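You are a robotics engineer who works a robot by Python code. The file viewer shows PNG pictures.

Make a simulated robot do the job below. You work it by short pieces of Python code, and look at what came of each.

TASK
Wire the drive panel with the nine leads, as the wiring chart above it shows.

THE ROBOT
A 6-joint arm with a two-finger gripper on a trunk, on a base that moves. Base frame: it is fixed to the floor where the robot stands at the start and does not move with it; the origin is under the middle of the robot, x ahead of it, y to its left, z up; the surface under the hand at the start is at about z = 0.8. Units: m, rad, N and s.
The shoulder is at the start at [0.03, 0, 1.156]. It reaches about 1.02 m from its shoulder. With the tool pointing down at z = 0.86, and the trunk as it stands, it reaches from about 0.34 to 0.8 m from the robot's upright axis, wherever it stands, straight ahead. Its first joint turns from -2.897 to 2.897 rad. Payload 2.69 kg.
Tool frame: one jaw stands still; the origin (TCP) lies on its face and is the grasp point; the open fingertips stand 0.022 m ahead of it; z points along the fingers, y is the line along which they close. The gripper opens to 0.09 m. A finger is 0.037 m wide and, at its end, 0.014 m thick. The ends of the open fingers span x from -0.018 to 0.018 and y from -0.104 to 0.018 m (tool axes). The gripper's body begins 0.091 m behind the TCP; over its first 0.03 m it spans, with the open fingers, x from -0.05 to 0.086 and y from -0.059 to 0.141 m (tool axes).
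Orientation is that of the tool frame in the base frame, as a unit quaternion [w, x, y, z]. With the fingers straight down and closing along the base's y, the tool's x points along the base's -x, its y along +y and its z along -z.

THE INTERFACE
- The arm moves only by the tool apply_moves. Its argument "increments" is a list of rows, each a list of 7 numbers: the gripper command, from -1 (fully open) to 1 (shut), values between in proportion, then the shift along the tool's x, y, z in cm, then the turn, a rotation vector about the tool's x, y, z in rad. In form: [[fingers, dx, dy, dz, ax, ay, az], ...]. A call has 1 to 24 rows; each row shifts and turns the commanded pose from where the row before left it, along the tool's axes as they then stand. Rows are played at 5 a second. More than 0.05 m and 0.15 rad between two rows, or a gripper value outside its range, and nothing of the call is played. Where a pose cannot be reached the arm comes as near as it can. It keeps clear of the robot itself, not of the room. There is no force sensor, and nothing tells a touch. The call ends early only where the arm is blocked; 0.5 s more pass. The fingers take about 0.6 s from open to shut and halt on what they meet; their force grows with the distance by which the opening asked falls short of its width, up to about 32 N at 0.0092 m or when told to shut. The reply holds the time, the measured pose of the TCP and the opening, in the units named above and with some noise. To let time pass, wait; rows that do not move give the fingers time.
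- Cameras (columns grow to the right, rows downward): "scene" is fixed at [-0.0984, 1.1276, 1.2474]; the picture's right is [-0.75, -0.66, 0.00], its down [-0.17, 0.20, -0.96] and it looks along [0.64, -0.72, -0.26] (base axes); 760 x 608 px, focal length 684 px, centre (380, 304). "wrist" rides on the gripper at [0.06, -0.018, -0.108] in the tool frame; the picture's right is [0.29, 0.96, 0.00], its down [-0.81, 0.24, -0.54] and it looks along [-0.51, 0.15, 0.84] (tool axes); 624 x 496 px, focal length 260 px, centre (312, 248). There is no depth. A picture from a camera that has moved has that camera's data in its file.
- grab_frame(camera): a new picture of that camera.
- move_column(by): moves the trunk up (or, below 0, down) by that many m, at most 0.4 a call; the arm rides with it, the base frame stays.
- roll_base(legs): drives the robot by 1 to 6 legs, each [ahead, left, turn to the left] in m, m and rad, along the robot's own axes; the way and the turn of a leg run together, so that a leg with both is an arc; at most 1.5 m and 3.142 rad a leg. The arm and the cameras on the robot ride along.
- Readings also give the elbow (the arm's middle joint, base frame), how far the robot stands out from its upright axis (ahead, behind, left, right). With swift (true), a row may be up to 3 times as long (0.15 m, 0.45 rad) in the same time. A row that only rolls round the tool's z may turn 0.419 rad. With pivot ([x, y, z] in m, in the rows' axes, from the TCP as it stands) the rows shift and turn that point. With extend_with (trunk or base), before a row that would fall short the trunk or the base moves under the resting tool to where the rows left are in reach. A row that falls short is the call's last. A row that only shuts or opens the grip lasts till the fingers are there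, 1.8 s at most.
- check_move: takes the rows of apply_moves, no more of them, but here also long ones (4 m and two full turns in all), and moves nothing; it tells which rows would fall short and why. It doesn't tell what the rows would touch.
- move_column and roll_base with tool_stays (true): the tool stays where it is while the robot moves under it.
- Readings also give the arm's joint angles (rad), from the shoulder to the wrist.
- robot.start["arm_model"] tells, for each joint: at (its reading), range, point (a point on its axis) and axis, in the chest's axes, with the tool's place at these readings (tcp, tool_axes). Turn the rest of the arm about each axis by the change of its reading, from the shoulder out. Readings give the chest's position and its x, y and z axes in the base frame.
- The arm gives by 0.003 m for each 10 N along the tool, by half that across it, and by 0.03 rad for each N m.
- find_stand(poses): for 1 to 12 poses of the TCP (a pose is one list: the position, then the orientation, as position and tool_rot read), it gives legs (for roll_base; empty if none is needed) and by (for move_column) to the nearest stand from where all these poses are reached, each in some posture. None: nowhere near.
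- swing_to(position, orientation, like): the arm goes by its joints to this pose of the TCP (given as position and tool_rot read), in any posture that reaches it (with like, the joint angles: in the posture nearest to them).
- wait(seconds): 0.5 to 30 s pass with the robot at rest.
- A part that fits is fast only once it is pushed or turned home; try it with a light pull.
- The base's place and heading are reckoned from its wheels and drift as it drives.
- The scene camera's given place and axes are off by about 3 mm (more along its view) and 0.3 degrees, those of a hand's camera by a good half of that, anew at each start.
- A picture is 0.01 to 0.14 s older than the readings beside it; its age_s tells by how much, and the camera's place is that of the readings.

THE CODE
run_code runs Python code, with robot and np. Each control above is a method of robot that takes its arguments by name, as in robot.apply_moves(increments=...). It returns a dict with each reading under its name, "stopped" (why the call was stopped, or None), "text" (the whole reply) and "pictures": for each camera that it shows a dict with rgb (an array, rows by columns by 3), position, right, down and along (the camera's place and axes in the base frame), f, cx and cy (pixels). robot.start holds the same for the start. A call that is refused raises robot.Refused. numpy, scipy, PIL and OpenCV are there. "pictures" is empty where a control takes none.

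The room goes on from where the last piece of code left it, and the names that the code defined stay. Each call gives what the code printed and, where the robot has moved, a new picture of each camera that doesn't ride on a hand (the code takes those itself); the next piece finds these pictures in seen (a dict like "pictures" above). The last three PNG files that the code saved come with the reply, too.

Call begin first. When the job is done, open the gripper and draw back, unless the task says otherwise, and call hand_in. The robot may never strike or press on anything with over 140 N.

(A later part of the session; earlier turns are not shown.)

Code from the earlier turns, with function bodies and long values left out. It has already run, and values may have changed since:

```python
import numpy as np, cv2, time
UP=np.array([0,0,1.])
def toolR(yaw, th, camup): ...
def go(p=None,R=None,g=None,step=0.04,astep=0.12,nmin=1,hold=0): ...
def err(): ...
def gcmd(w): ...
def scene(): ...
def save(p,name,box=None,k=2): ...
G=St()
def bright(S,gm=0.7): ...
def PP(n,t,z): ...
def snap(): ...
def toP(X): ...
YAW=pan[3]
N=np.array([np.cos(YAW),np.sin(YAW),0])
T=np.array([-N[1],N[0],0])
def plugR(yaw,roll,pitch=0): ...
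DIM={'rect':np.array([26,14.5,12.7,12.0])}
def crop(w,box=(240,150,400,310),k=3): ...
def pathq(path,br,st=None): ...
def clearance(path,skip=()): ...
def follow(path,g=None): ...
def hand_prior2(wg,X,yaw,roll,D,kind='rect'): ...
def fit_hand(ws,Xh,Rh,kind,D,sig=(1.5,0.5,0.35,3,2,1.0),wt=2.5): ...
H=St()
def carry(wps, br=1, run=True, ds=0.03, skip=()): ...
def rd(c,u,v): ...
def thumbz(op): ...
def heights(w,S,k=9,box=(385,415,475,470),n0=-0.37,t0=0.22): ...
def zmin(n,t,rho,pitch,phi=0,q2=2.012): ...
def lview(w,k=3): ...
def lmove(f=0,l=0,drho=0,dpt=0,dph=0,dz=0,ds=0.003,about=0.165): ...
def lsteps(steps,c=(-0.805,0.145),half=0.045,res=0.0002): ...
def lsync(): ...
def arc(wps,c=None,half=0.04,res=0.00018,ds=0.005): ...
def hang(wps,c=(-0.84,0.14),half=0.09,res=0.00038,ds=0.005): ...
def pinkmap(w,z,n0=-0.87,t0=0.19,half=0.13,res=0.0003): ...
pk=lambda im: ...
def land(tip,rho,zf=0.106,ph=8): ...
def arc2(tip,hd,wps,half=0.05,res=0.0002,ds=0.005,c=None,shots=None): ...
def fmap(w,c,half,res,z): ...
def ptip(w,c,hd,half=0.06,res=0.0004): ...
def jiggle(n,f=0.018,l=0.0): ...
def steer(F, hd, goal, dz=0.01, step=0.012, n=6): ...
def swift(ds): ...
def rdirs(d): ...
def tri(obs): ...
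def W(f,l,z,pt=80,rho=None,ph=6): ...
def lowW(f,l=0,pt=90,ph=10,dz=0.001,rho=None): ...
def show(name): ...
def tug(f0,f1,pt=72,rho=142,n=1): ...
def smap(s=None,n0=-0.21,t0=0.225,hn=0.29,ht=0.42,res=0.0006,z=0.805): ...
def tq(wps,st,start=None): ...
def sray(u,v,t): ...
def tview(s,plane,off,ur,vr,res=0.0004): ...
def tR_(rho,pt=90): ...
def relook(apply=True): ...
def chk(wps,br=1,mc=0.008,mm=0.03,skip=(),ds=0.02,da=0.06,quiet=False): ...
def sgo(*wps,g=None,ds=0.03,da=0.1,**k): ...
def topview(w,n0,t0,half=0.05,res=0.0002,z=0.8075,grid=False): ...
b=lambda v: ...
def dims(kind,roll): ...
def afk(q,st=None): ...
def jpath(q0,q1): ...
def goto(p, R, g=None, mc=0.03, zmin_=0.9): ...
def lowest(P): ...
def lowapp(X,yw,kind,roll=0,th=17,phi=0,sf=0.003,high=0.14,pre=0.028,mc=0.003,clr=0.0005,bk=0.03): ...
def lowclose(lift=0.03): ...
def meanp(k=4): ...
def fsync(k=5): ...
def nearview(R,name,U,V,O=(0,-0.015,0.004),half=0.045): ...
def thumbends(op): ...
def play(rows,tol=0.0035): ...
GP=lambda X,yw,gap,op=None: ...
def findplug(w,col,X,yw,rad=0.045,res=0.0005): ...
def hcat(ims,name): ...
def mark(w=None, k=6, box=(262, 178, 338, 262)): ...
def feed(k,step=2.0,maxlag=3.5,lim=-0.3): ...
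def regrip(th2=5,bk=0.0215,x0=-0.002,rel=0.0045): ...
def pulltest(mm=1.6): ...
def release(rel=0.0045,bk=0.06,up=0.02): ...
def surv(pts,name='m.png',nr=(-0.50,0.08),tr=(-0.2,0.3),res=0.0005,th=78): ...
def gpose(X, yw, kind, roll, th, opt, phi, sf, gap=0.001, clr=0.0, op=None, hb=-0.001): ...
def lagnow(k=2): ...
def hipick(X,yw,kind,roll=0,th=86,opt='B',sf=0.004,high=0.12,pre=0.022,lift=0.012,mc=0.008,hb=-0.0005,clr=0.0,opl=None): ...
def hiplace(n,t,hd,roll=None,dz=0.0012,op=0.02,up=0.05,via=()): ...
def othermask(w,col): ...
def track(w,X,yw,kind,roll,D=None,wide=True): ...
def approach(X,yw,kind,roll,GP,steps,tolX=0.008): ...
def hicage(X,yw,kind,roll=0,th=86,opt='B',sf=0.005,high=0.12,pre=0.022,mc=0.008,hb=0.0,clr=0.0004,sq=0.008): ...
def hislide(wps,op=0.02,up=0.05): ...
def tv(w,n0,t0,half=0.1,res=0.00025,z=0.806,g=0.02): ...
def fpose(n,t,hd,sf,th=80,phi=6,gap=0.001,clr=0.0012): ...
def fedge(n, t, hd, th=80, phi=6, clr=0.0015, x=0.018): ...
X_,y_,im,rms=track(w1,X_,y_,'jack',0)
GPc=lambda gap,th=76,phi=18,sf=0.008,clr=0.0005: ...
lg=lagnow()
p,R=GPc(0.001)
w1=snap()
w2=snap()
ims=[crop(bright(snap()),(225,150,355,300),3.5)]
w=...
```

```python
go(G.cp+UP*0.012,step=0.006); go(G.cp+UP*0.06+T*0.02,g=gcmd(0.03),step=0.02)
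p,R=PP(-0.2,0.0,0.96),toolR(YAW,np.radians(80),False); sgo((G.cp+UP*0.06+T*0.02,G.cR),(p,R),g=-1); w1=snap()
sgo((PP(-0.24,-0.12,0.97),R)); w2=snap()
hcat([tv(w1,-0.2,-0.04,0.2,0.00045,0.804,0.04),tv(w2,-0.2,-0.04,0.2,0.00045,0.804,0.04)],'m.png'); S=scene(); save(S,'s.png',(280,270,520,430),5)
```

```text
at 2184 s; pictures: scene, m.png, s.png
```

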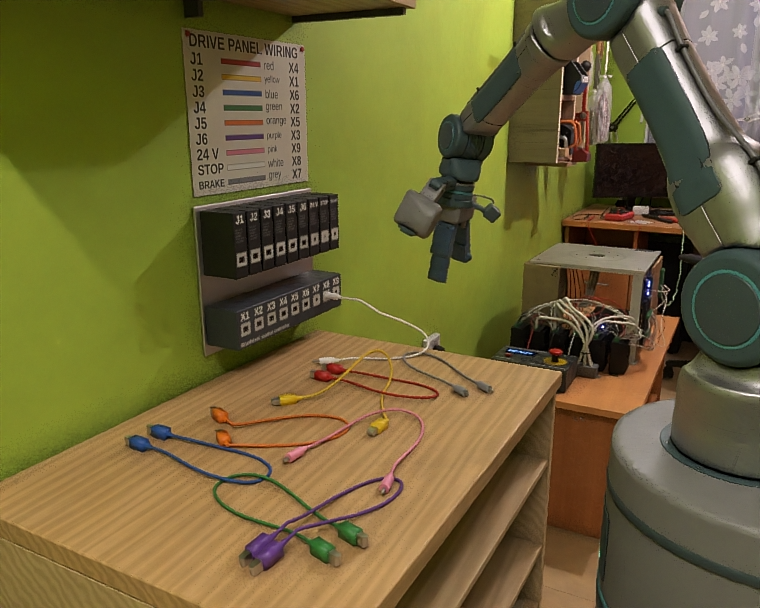

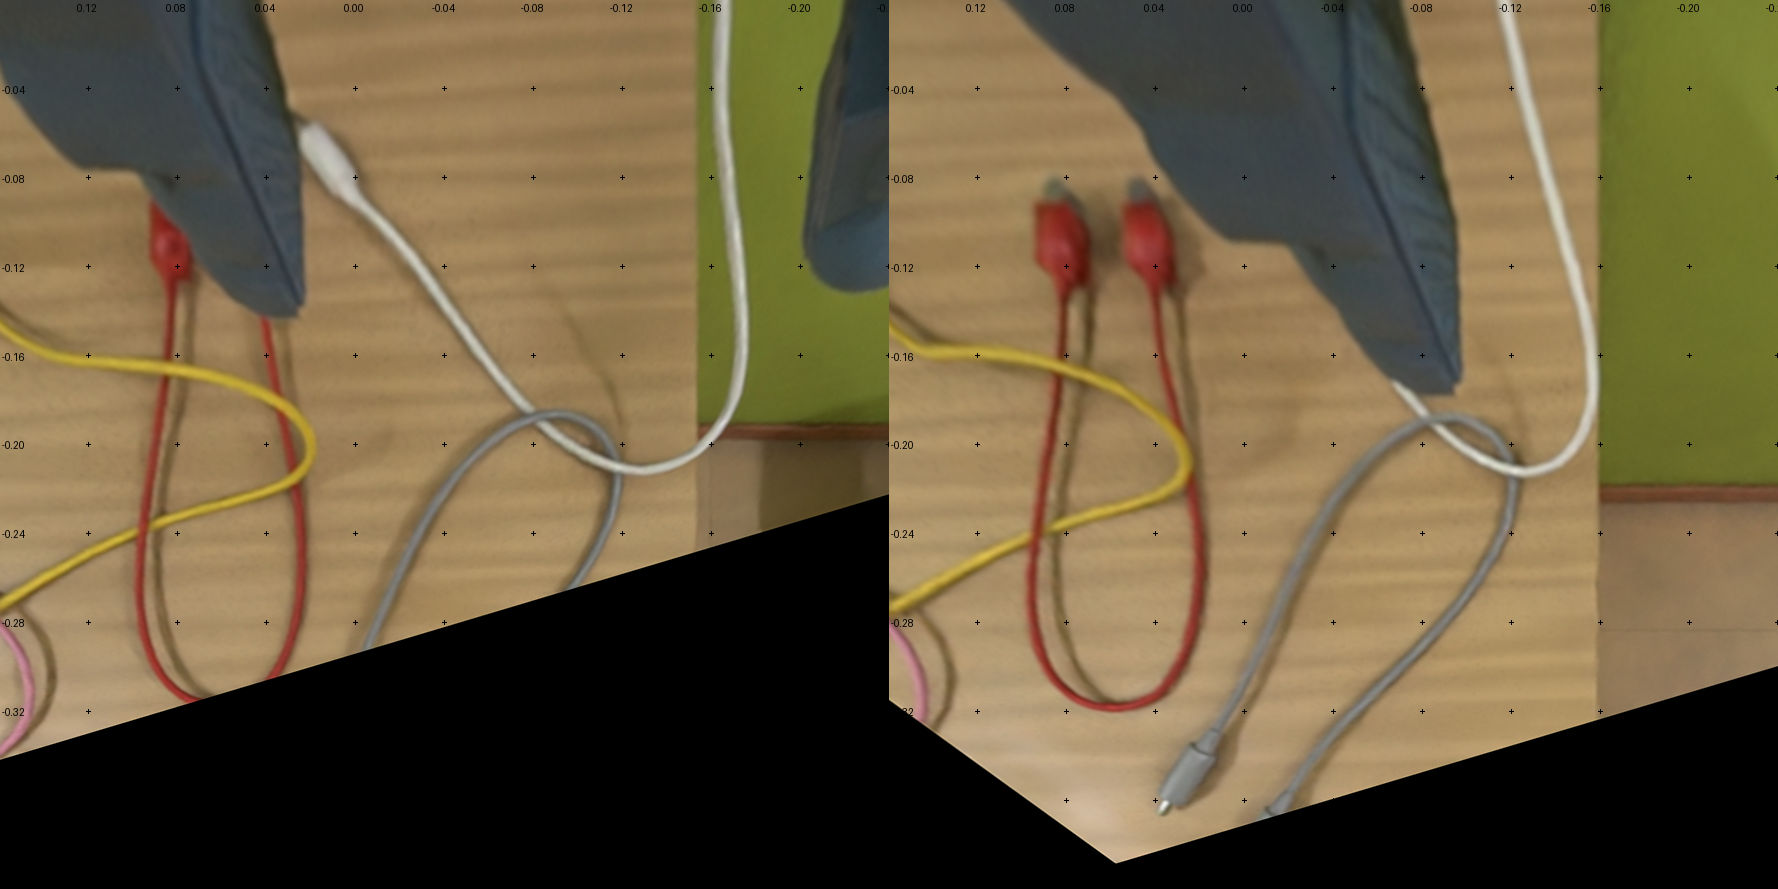

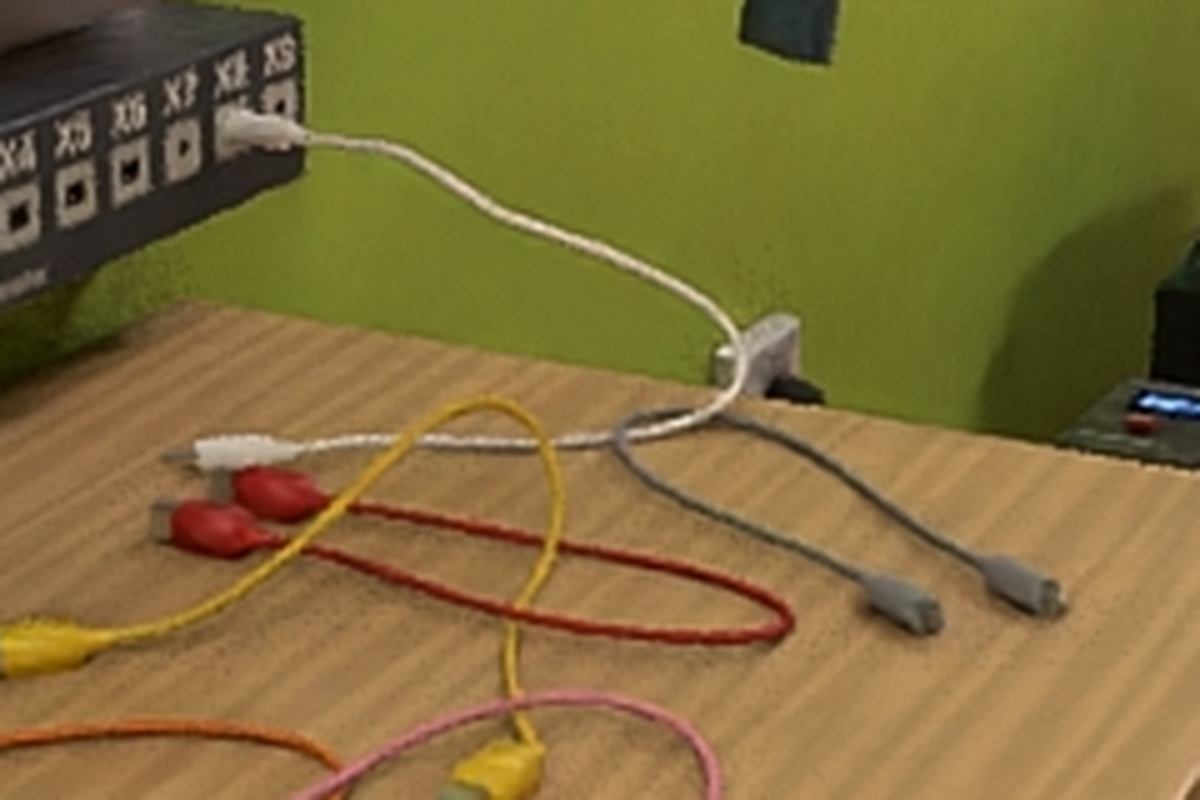

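```python
def lowpose(n,t,hd,th=17,phi=2,clr=0.0):
    # option A; the finger's lower front corner over (n,t), clr above the table
    p,R,_=gpose(PP(0,0,0.8075),YAW+np.radians(hd),'jack',0,th,'A',phi,0,0,clr); e=p+R@[-0.0147,0,0.0212]; d=PP(n,t,0)-e; d[2]=0; return p+d,R
p,R=lowpose(-0.072,-0.036,13); print(clearance([(p,R)],('finger','thumb')),pathq([(p,R)],1)[0])
goto(p+UP*0.13-N*0.03,R,g=gcmd(0.04)); sgo((p+UP*0.05,R),skip=('finger','thumb')); w1=snap()
X_,y_=findplug(w1,'white',PP(-0.06,0.02,0.8075),YAW+np.radians(40)); X_,y_,im,rms=track(w1,X_,y_,'jack',0); print(toP(X_),np.degrees(y_-YAW),rms)
hcat([crop(bright(w1),(100,60,520,400),2),tv(w1,-0.08,0,0.08,0.00024)],'w.png'); save(scene(),'s.png',(280,250,560,430),5)
```

```text
(0.001, 'block/table') 0.6127171994388685
[-0.0638  0.0245  0.8075] 44.60521066499218 0.3546046788158505
at 2191 s; pictures: scene, w.png, s.png
```

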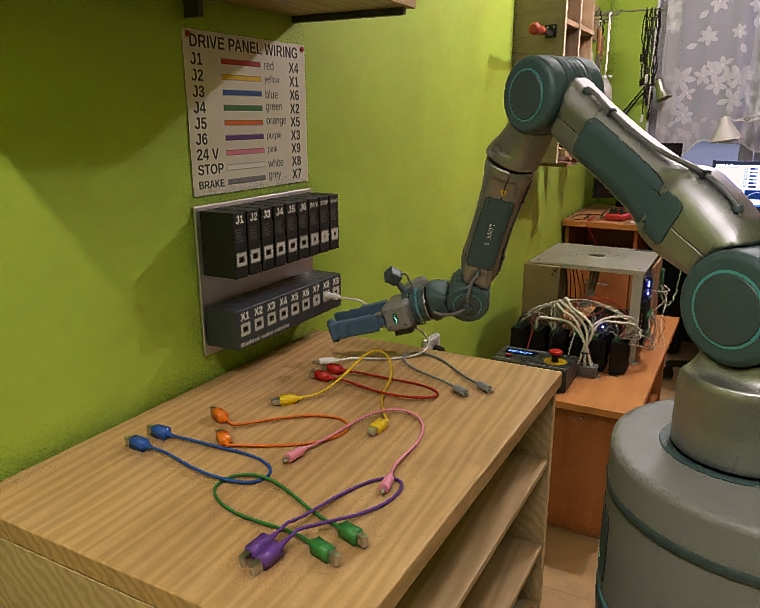

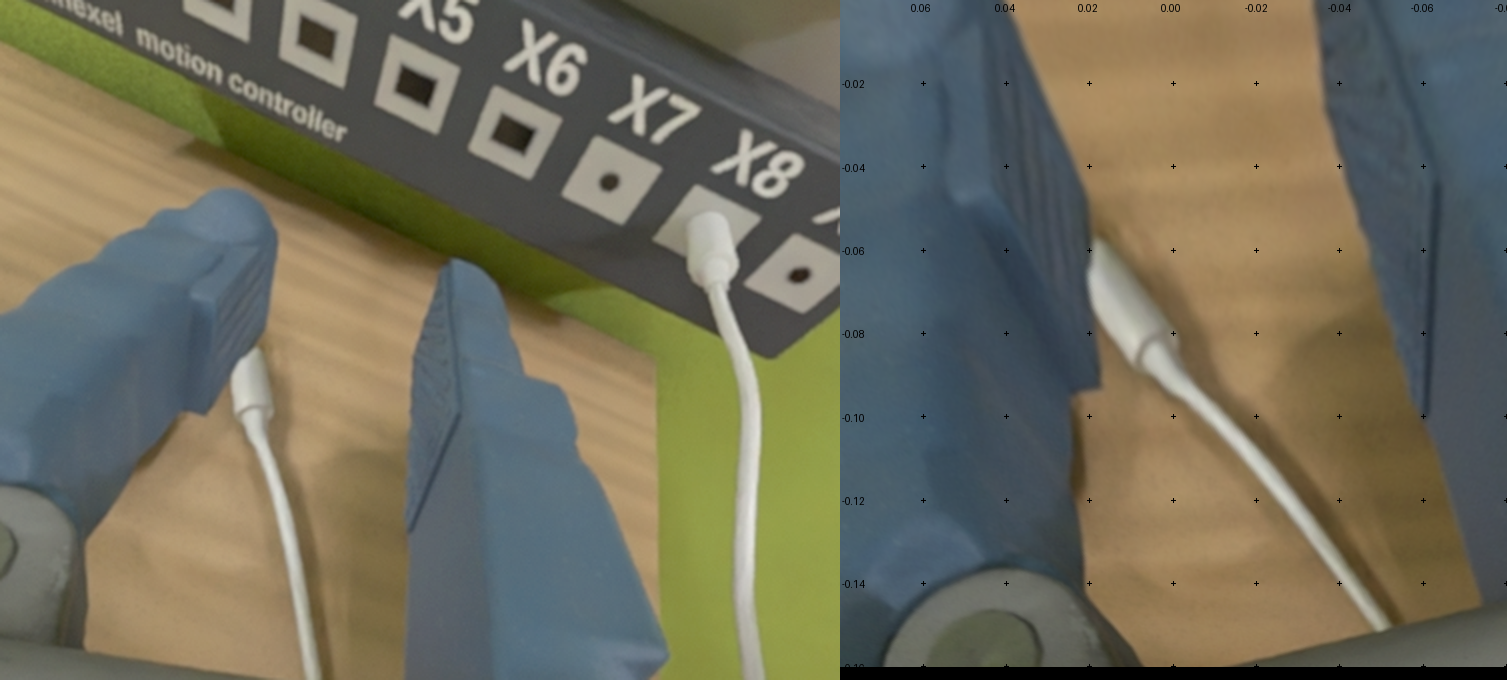

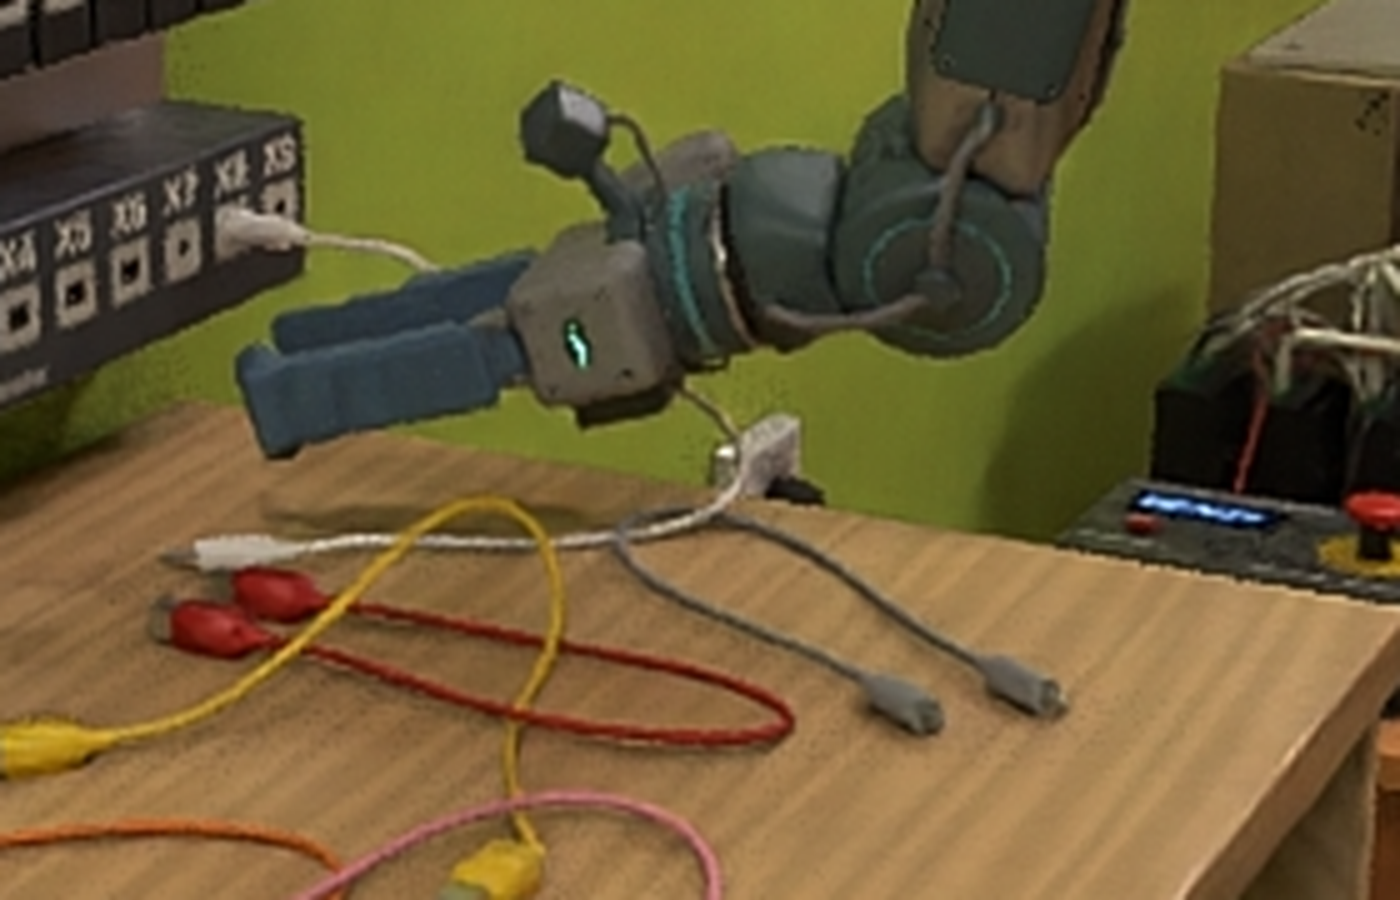

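```python
go(p+UP*0.02,step=0.01); go(p+UP*0.008,step=0.006); lg=lagnow(); print(lg*1000); go(p+UP*0.001-lg,step=0.004); w0=snap(); print(err(),(G.p-p)*1000)
for op in (0.034,0.028,0.022,0.018): go(g=gcmd(op),hold=1)
w1=snap(); hcat([crop(bright(w_),(160,100,480,380),3) for w_ in (w0,w1)],'w.png'); save(scene(),'s.png',(280,250,560,430),5); tv(w1,-0.08,-0.02,0.07,0.0002).save('f.png')
```

```text
[-0.1543  0.7607  2.8064]
meas-cmd mm [-0.4  0.8  2.7] mrad [ 0.6 -9.  -0.7] [-0.2347  0.0582  0.8564]
at 2199 s; pictures: scene, w.png, s.png, f.png
```

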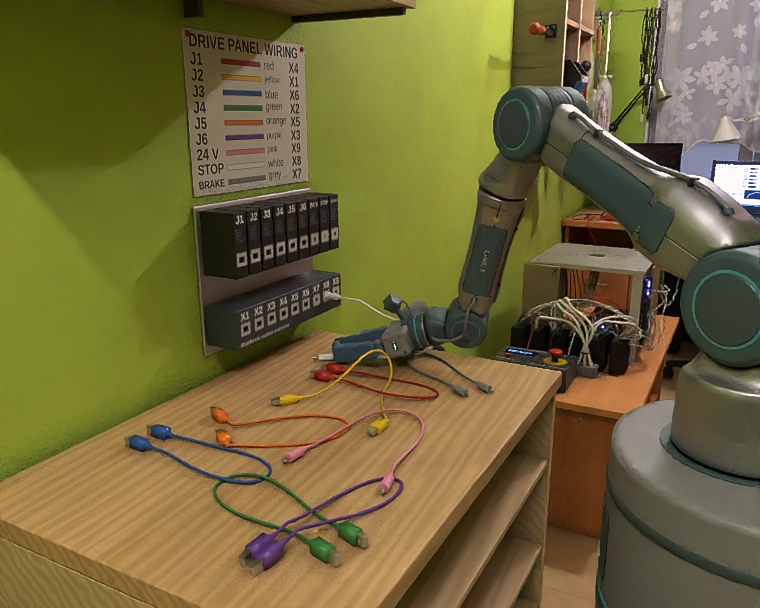

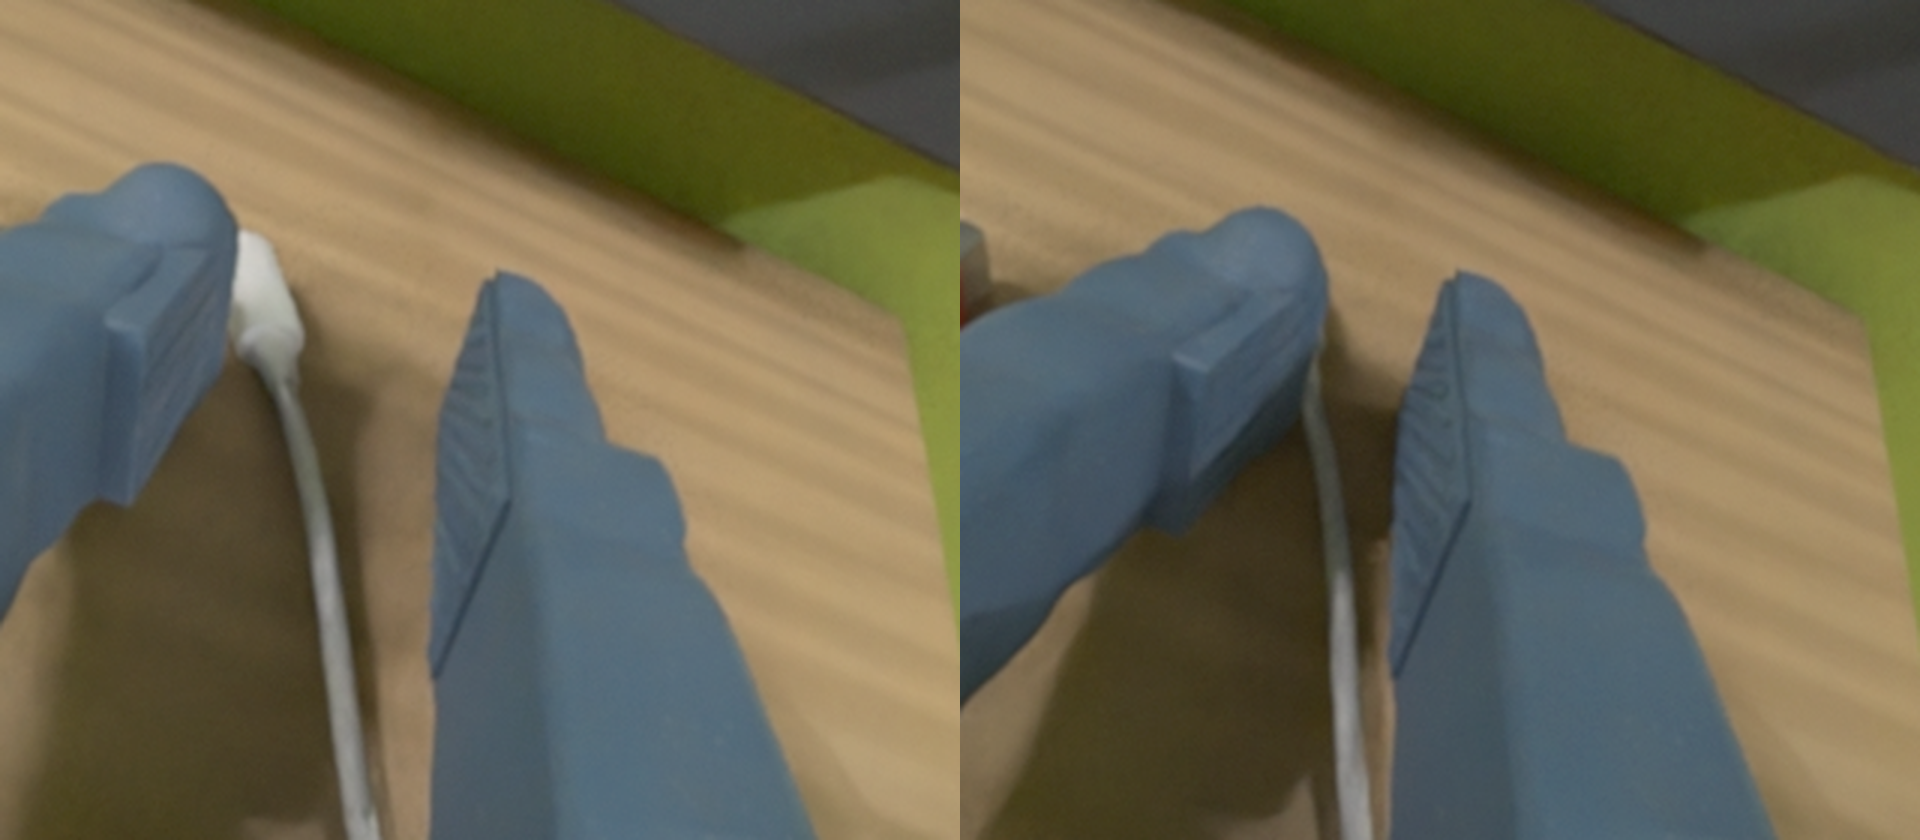

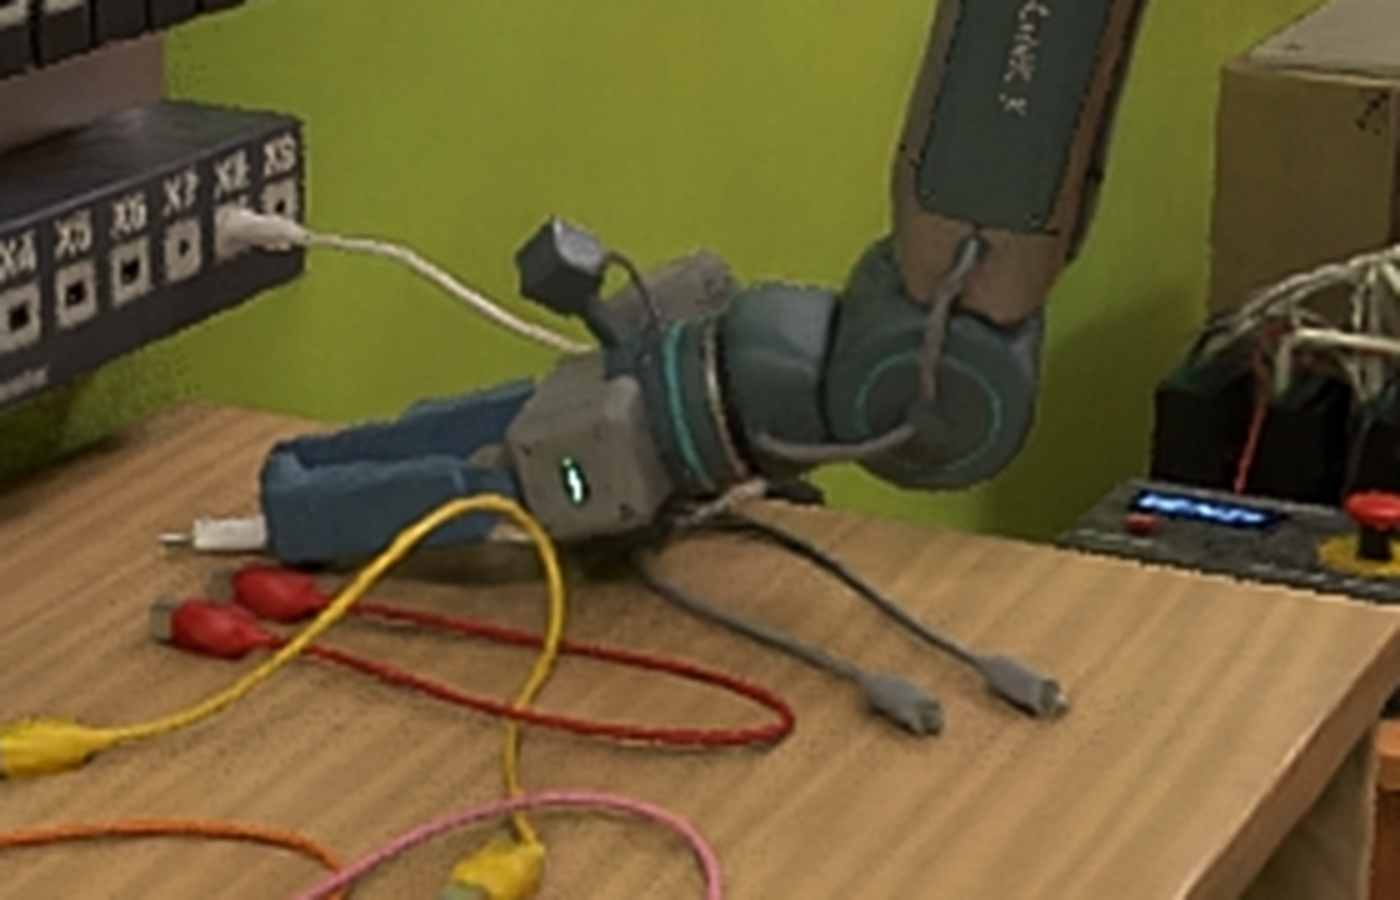

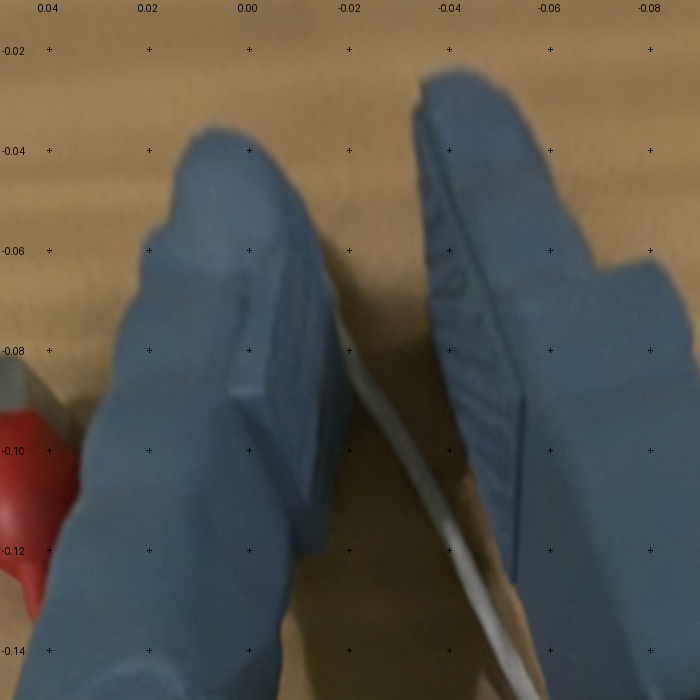

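```python
p,R=lowpose(-0.070,-0.050,15); go(p+UP*0.001-lg,R,step=0.005,hold=2); print(err())
p,R=lowpose(-0.068,-0.046,18); go(p+UP*0.001-lg,R,g=gcmd(0.04),hold=2); w1=snap()
X_,y_=findplug(w1,'white',PP(-0.045,-0.015,0.8075),YAW+np.radians(28)); print(toP(X_),np.degrees(y_-YAW)); X_,y_,im,rms=track(w1,X_,y_,'jack',0); print(toP(X_),np.degrees(y_-YAW),rms)
hcat([crop(bright(w1),(160,100,480,380),2.5),tv(w1,-0.07,-0.02,0.07,0.0002),im],'w.png')
```

```text
meas-cmd mm [-0.7 -0.6  1.6] mrad [-5.7 -2.9  1.5]
[-0.0559 -0.0016  0.8075] 30.33180302775651
[-0.0554  0.0016  0.8075] 35.837087771963944 0.21866450561340672
at 2201 s; pictures: scene, w.png
```

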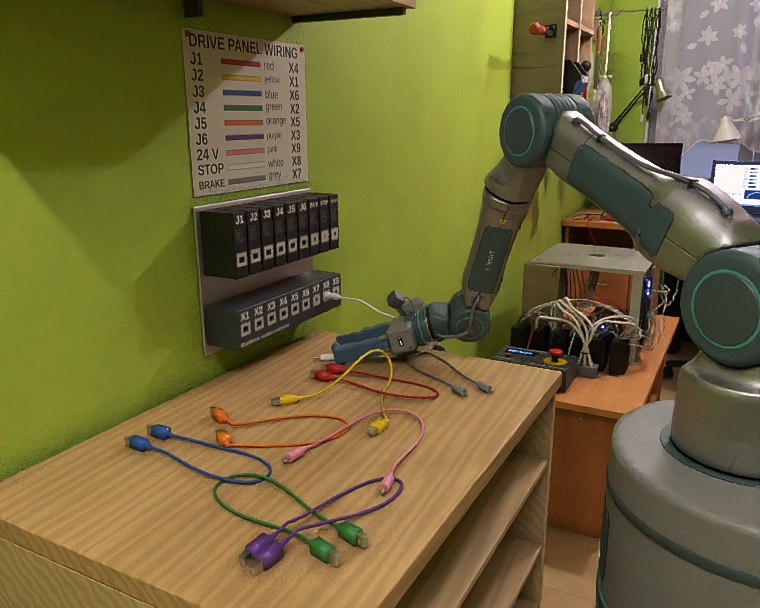

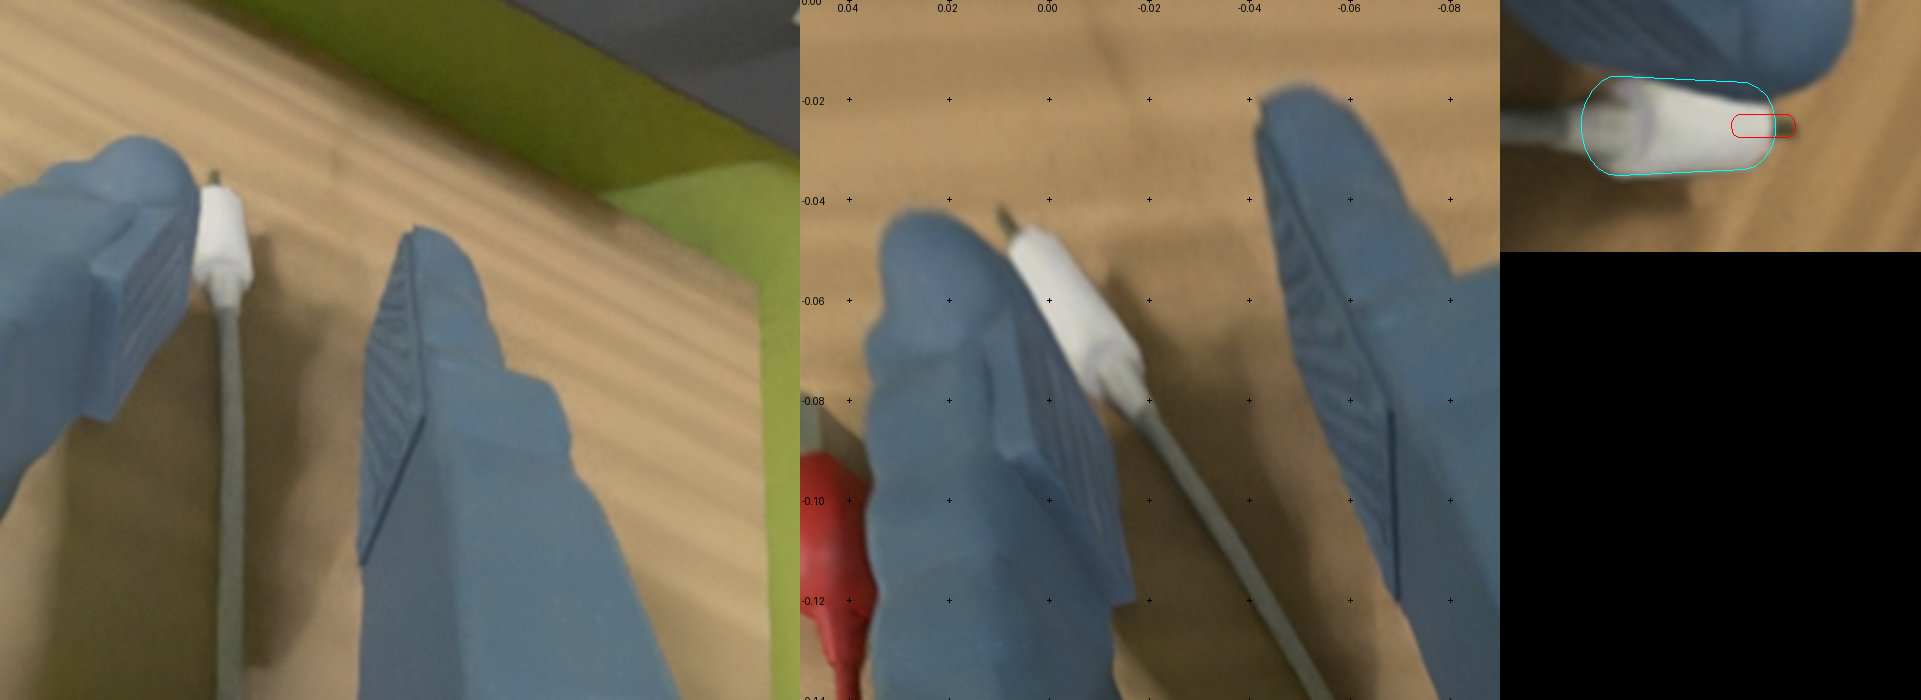

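```python
GPl=lambda X,yw,gap,sf=0.005,th=17,phi=2:gpose(X,yw,'jack',0,th,'A',phi,sf,gap,0.0)[:2]
p,R=GPl(X_,y_-0.08,0.006,0.002); path=chk([(p+UP*0.002-lg,R)],skip=('finger','thumb'),mc=-0.002,ds=0.005,da=0.04); follow(path,gcmd(0.032)); w1=snap(); print(err())
X2,y2,im,rms=track(w1,X_,y_,'jack',0); print(toP(X2),np.degrees(y2-YAW),rms)
hcat([crop(bright(w1),(160,100,480,380),2.5),tv(w1,-0.07,-0.01,0.07,0.0002),im],'w.png'); save(scene(),'s.png',(280,250,560,430),5)
```

```text
margin 0.77 (0.0004, 'block/table')
meas-cmd mm [0.2 0.5 3.7] mrad [-2.3 -4.9  5.5]
[-0.0554  0.0019  0.8075] 38.44447673307838 0.15415640398915478
at 2203 s; pictures: scene, w.png, s.png
```

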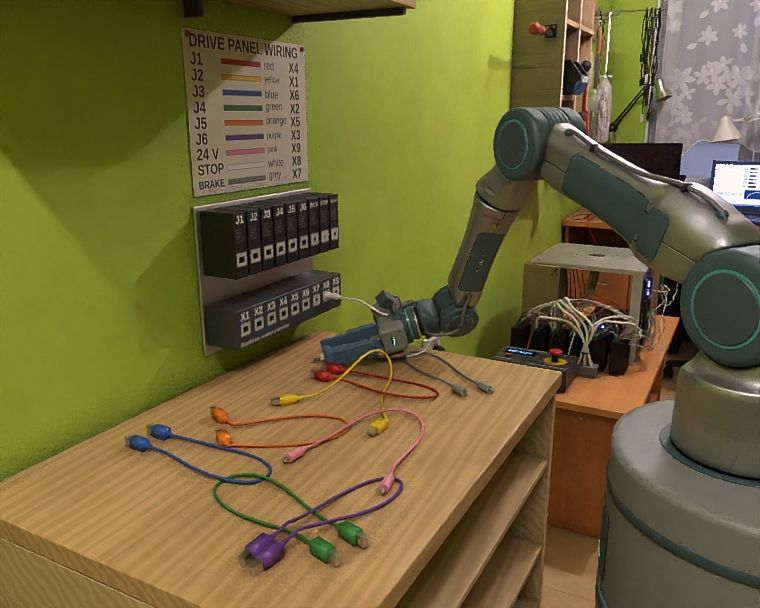

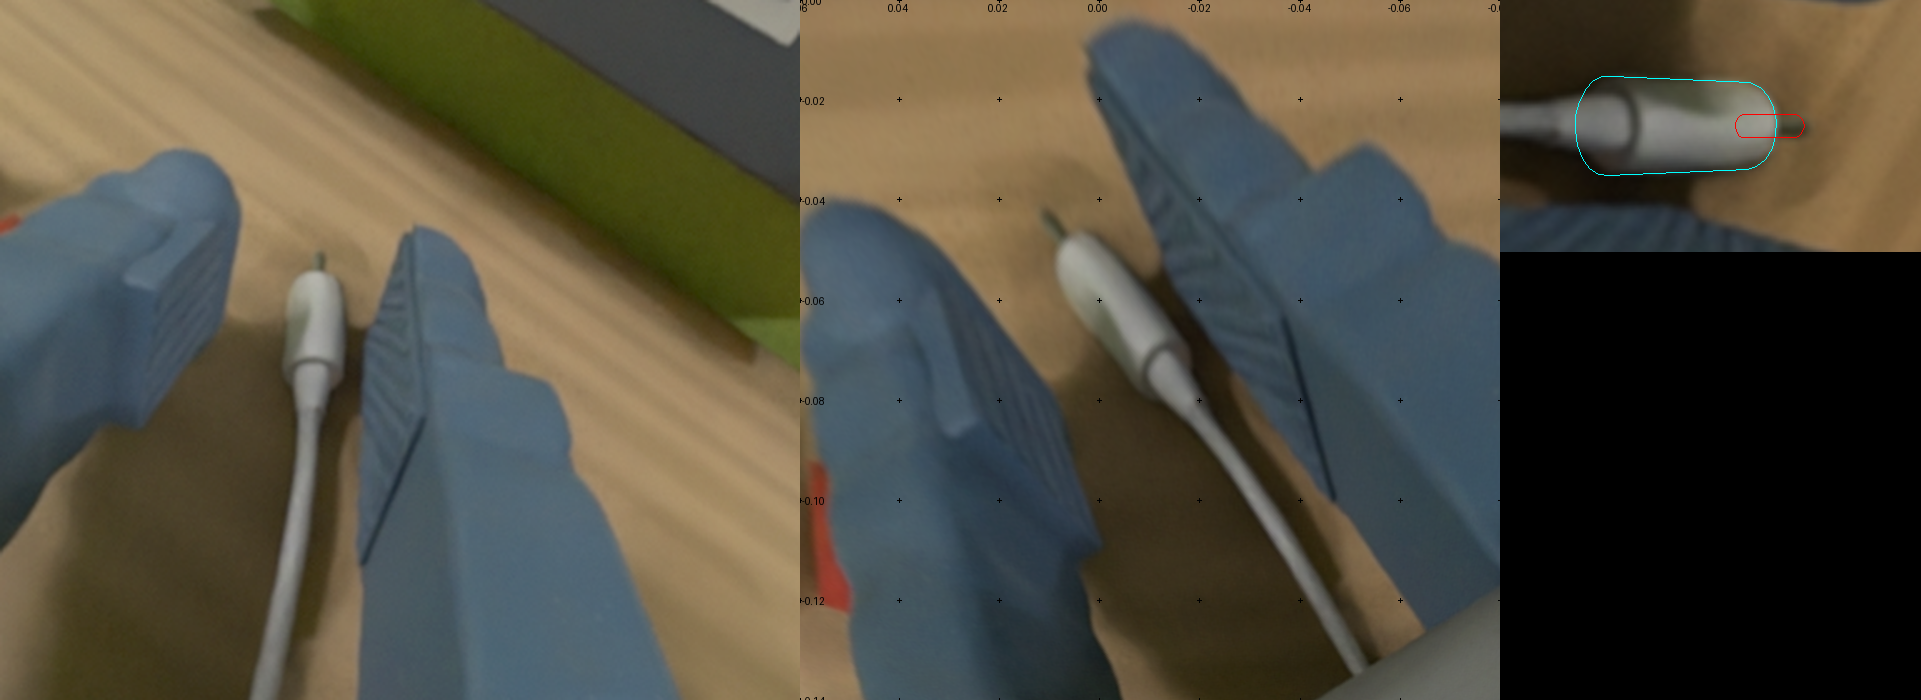

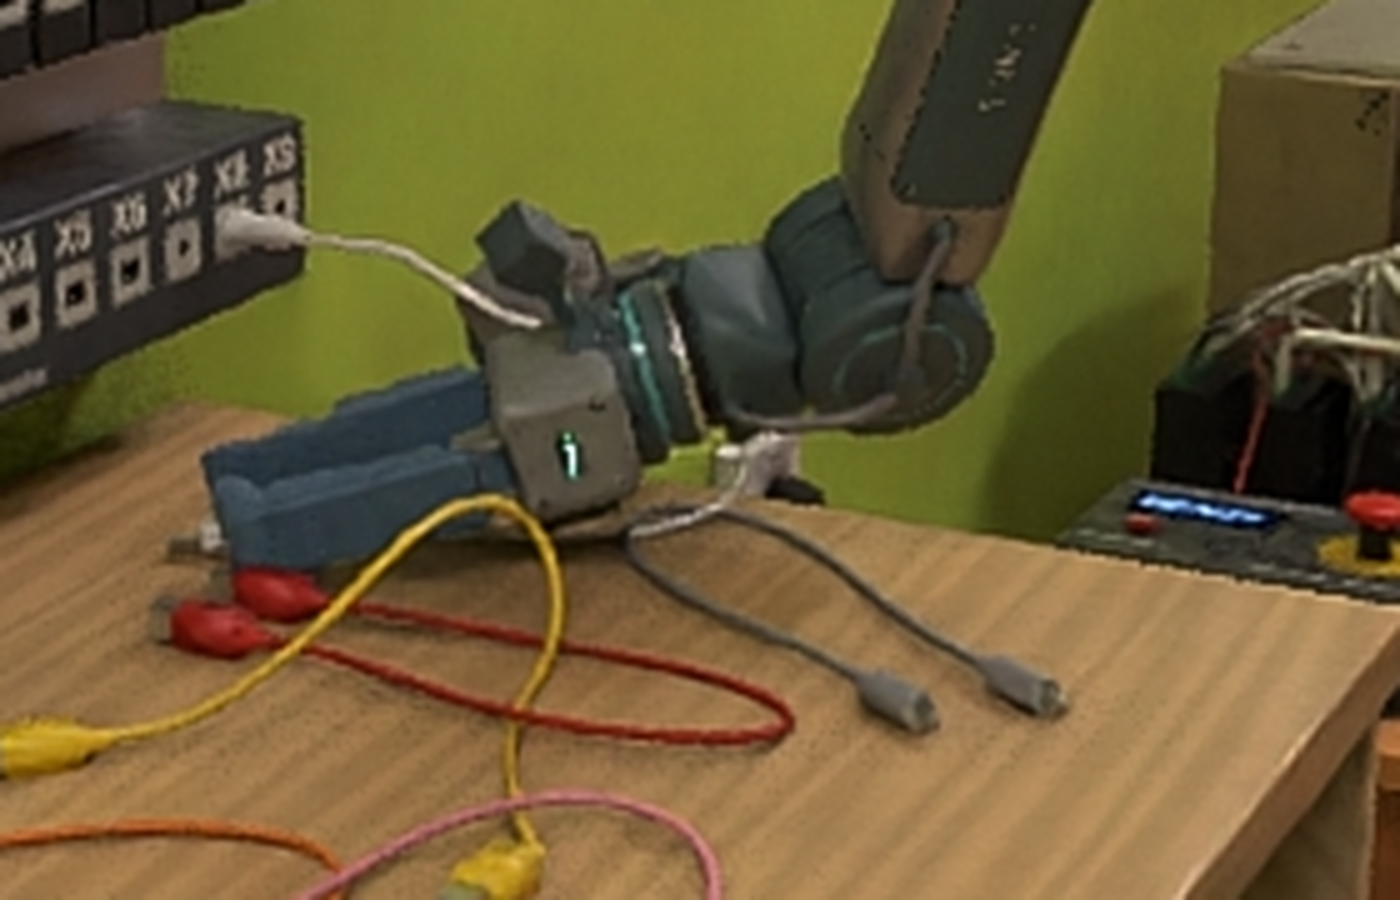

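```python
X_,y_=(X_+X2)/2,(y_+y2)/2
p,R=GPl(X_,y_-0.015,0.001,0.006); go(p+UP*0.002-lg,R,g=gcmd(0.02),step=0.004,astep=0.04); lg=lagnow(3); print('lag',lg*1000)
go(p-lg-UP*0.0012,g=gcmd(0.018),step=0.002); m,o=meanp(3); print('at',(m-p)*1000); w0=snap()
ops=[]
for op in (0.014,0.0105): go(g=gcmd(op),hold=2); ops.append(G.open)
go(g=1,hold=3); ops.append(G.open); wg=snap(); print(ops)
hcat([crop(bright(w_),(240,160,360,290),5) for w_ in (w0,wg)],'w.png')
```

```text
lag [ 0.123  -0.4941  2.2294]
at [ 0.1114 -0.0923 -1.1436]
[0.0139, 0.0119, 0.0111]
at 2210 s; pictures: scene, w.png
```

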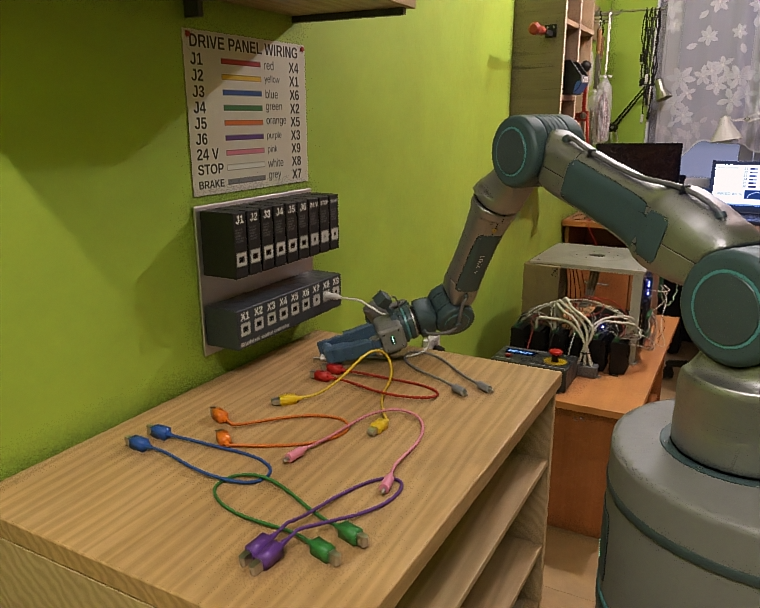

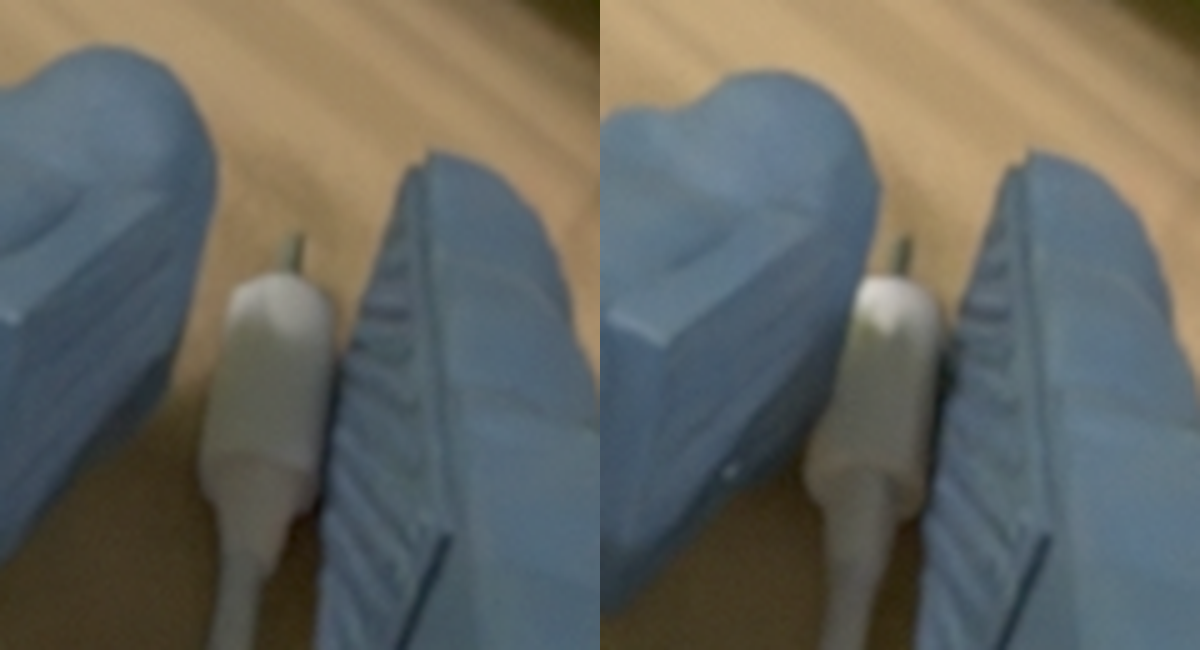

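```python
kind='jack'; D=DIM[kind]; Xh0,Rh0=hand_prior2(w0,X_,y_,0,D,kind); H.X=Xh0; H.R=Rh0; H.kind=kind; H.D=D
go(G.cp+UP*0.015,step=0.005); print(G.open)
carry([(-0.08,-0.012,0.845,25,0),(-0.10,-0.035,0.89,10,0),(-0.10,-0.06,0.96,0,0)],skip=('finger','thumb'),ds=0.015); print(G.open,err())
w1=snap(); w2=snap(); Xh,Rh,x,im=fit_hand([w1,w2],Xh0,Rh0,kind,D,sig=(2,0.7,1.5,3,3,1.5)); print(x.round(1),(Xh*1000).round(1),Rh[:,0])
hcat([crop(bright(w1),(240,160,360,290),5)]+im,'w.png'); save(scene(),'s.png',(280,170,560,430),4)
```

```text
0.0111
margin 0.43 (0.0122, 'block/table')
0.0111 meas-cmd mm [-1.3  0.9  0.9] mrad [-1.3 -2.5 -1.4]
[-0. -0.  0. -0.  0.  0.] [-7.  -6.2 22.3] [0.2931 0.0001 0.9561]
at 2214 s; pictures: scene, w.png, s.png
```

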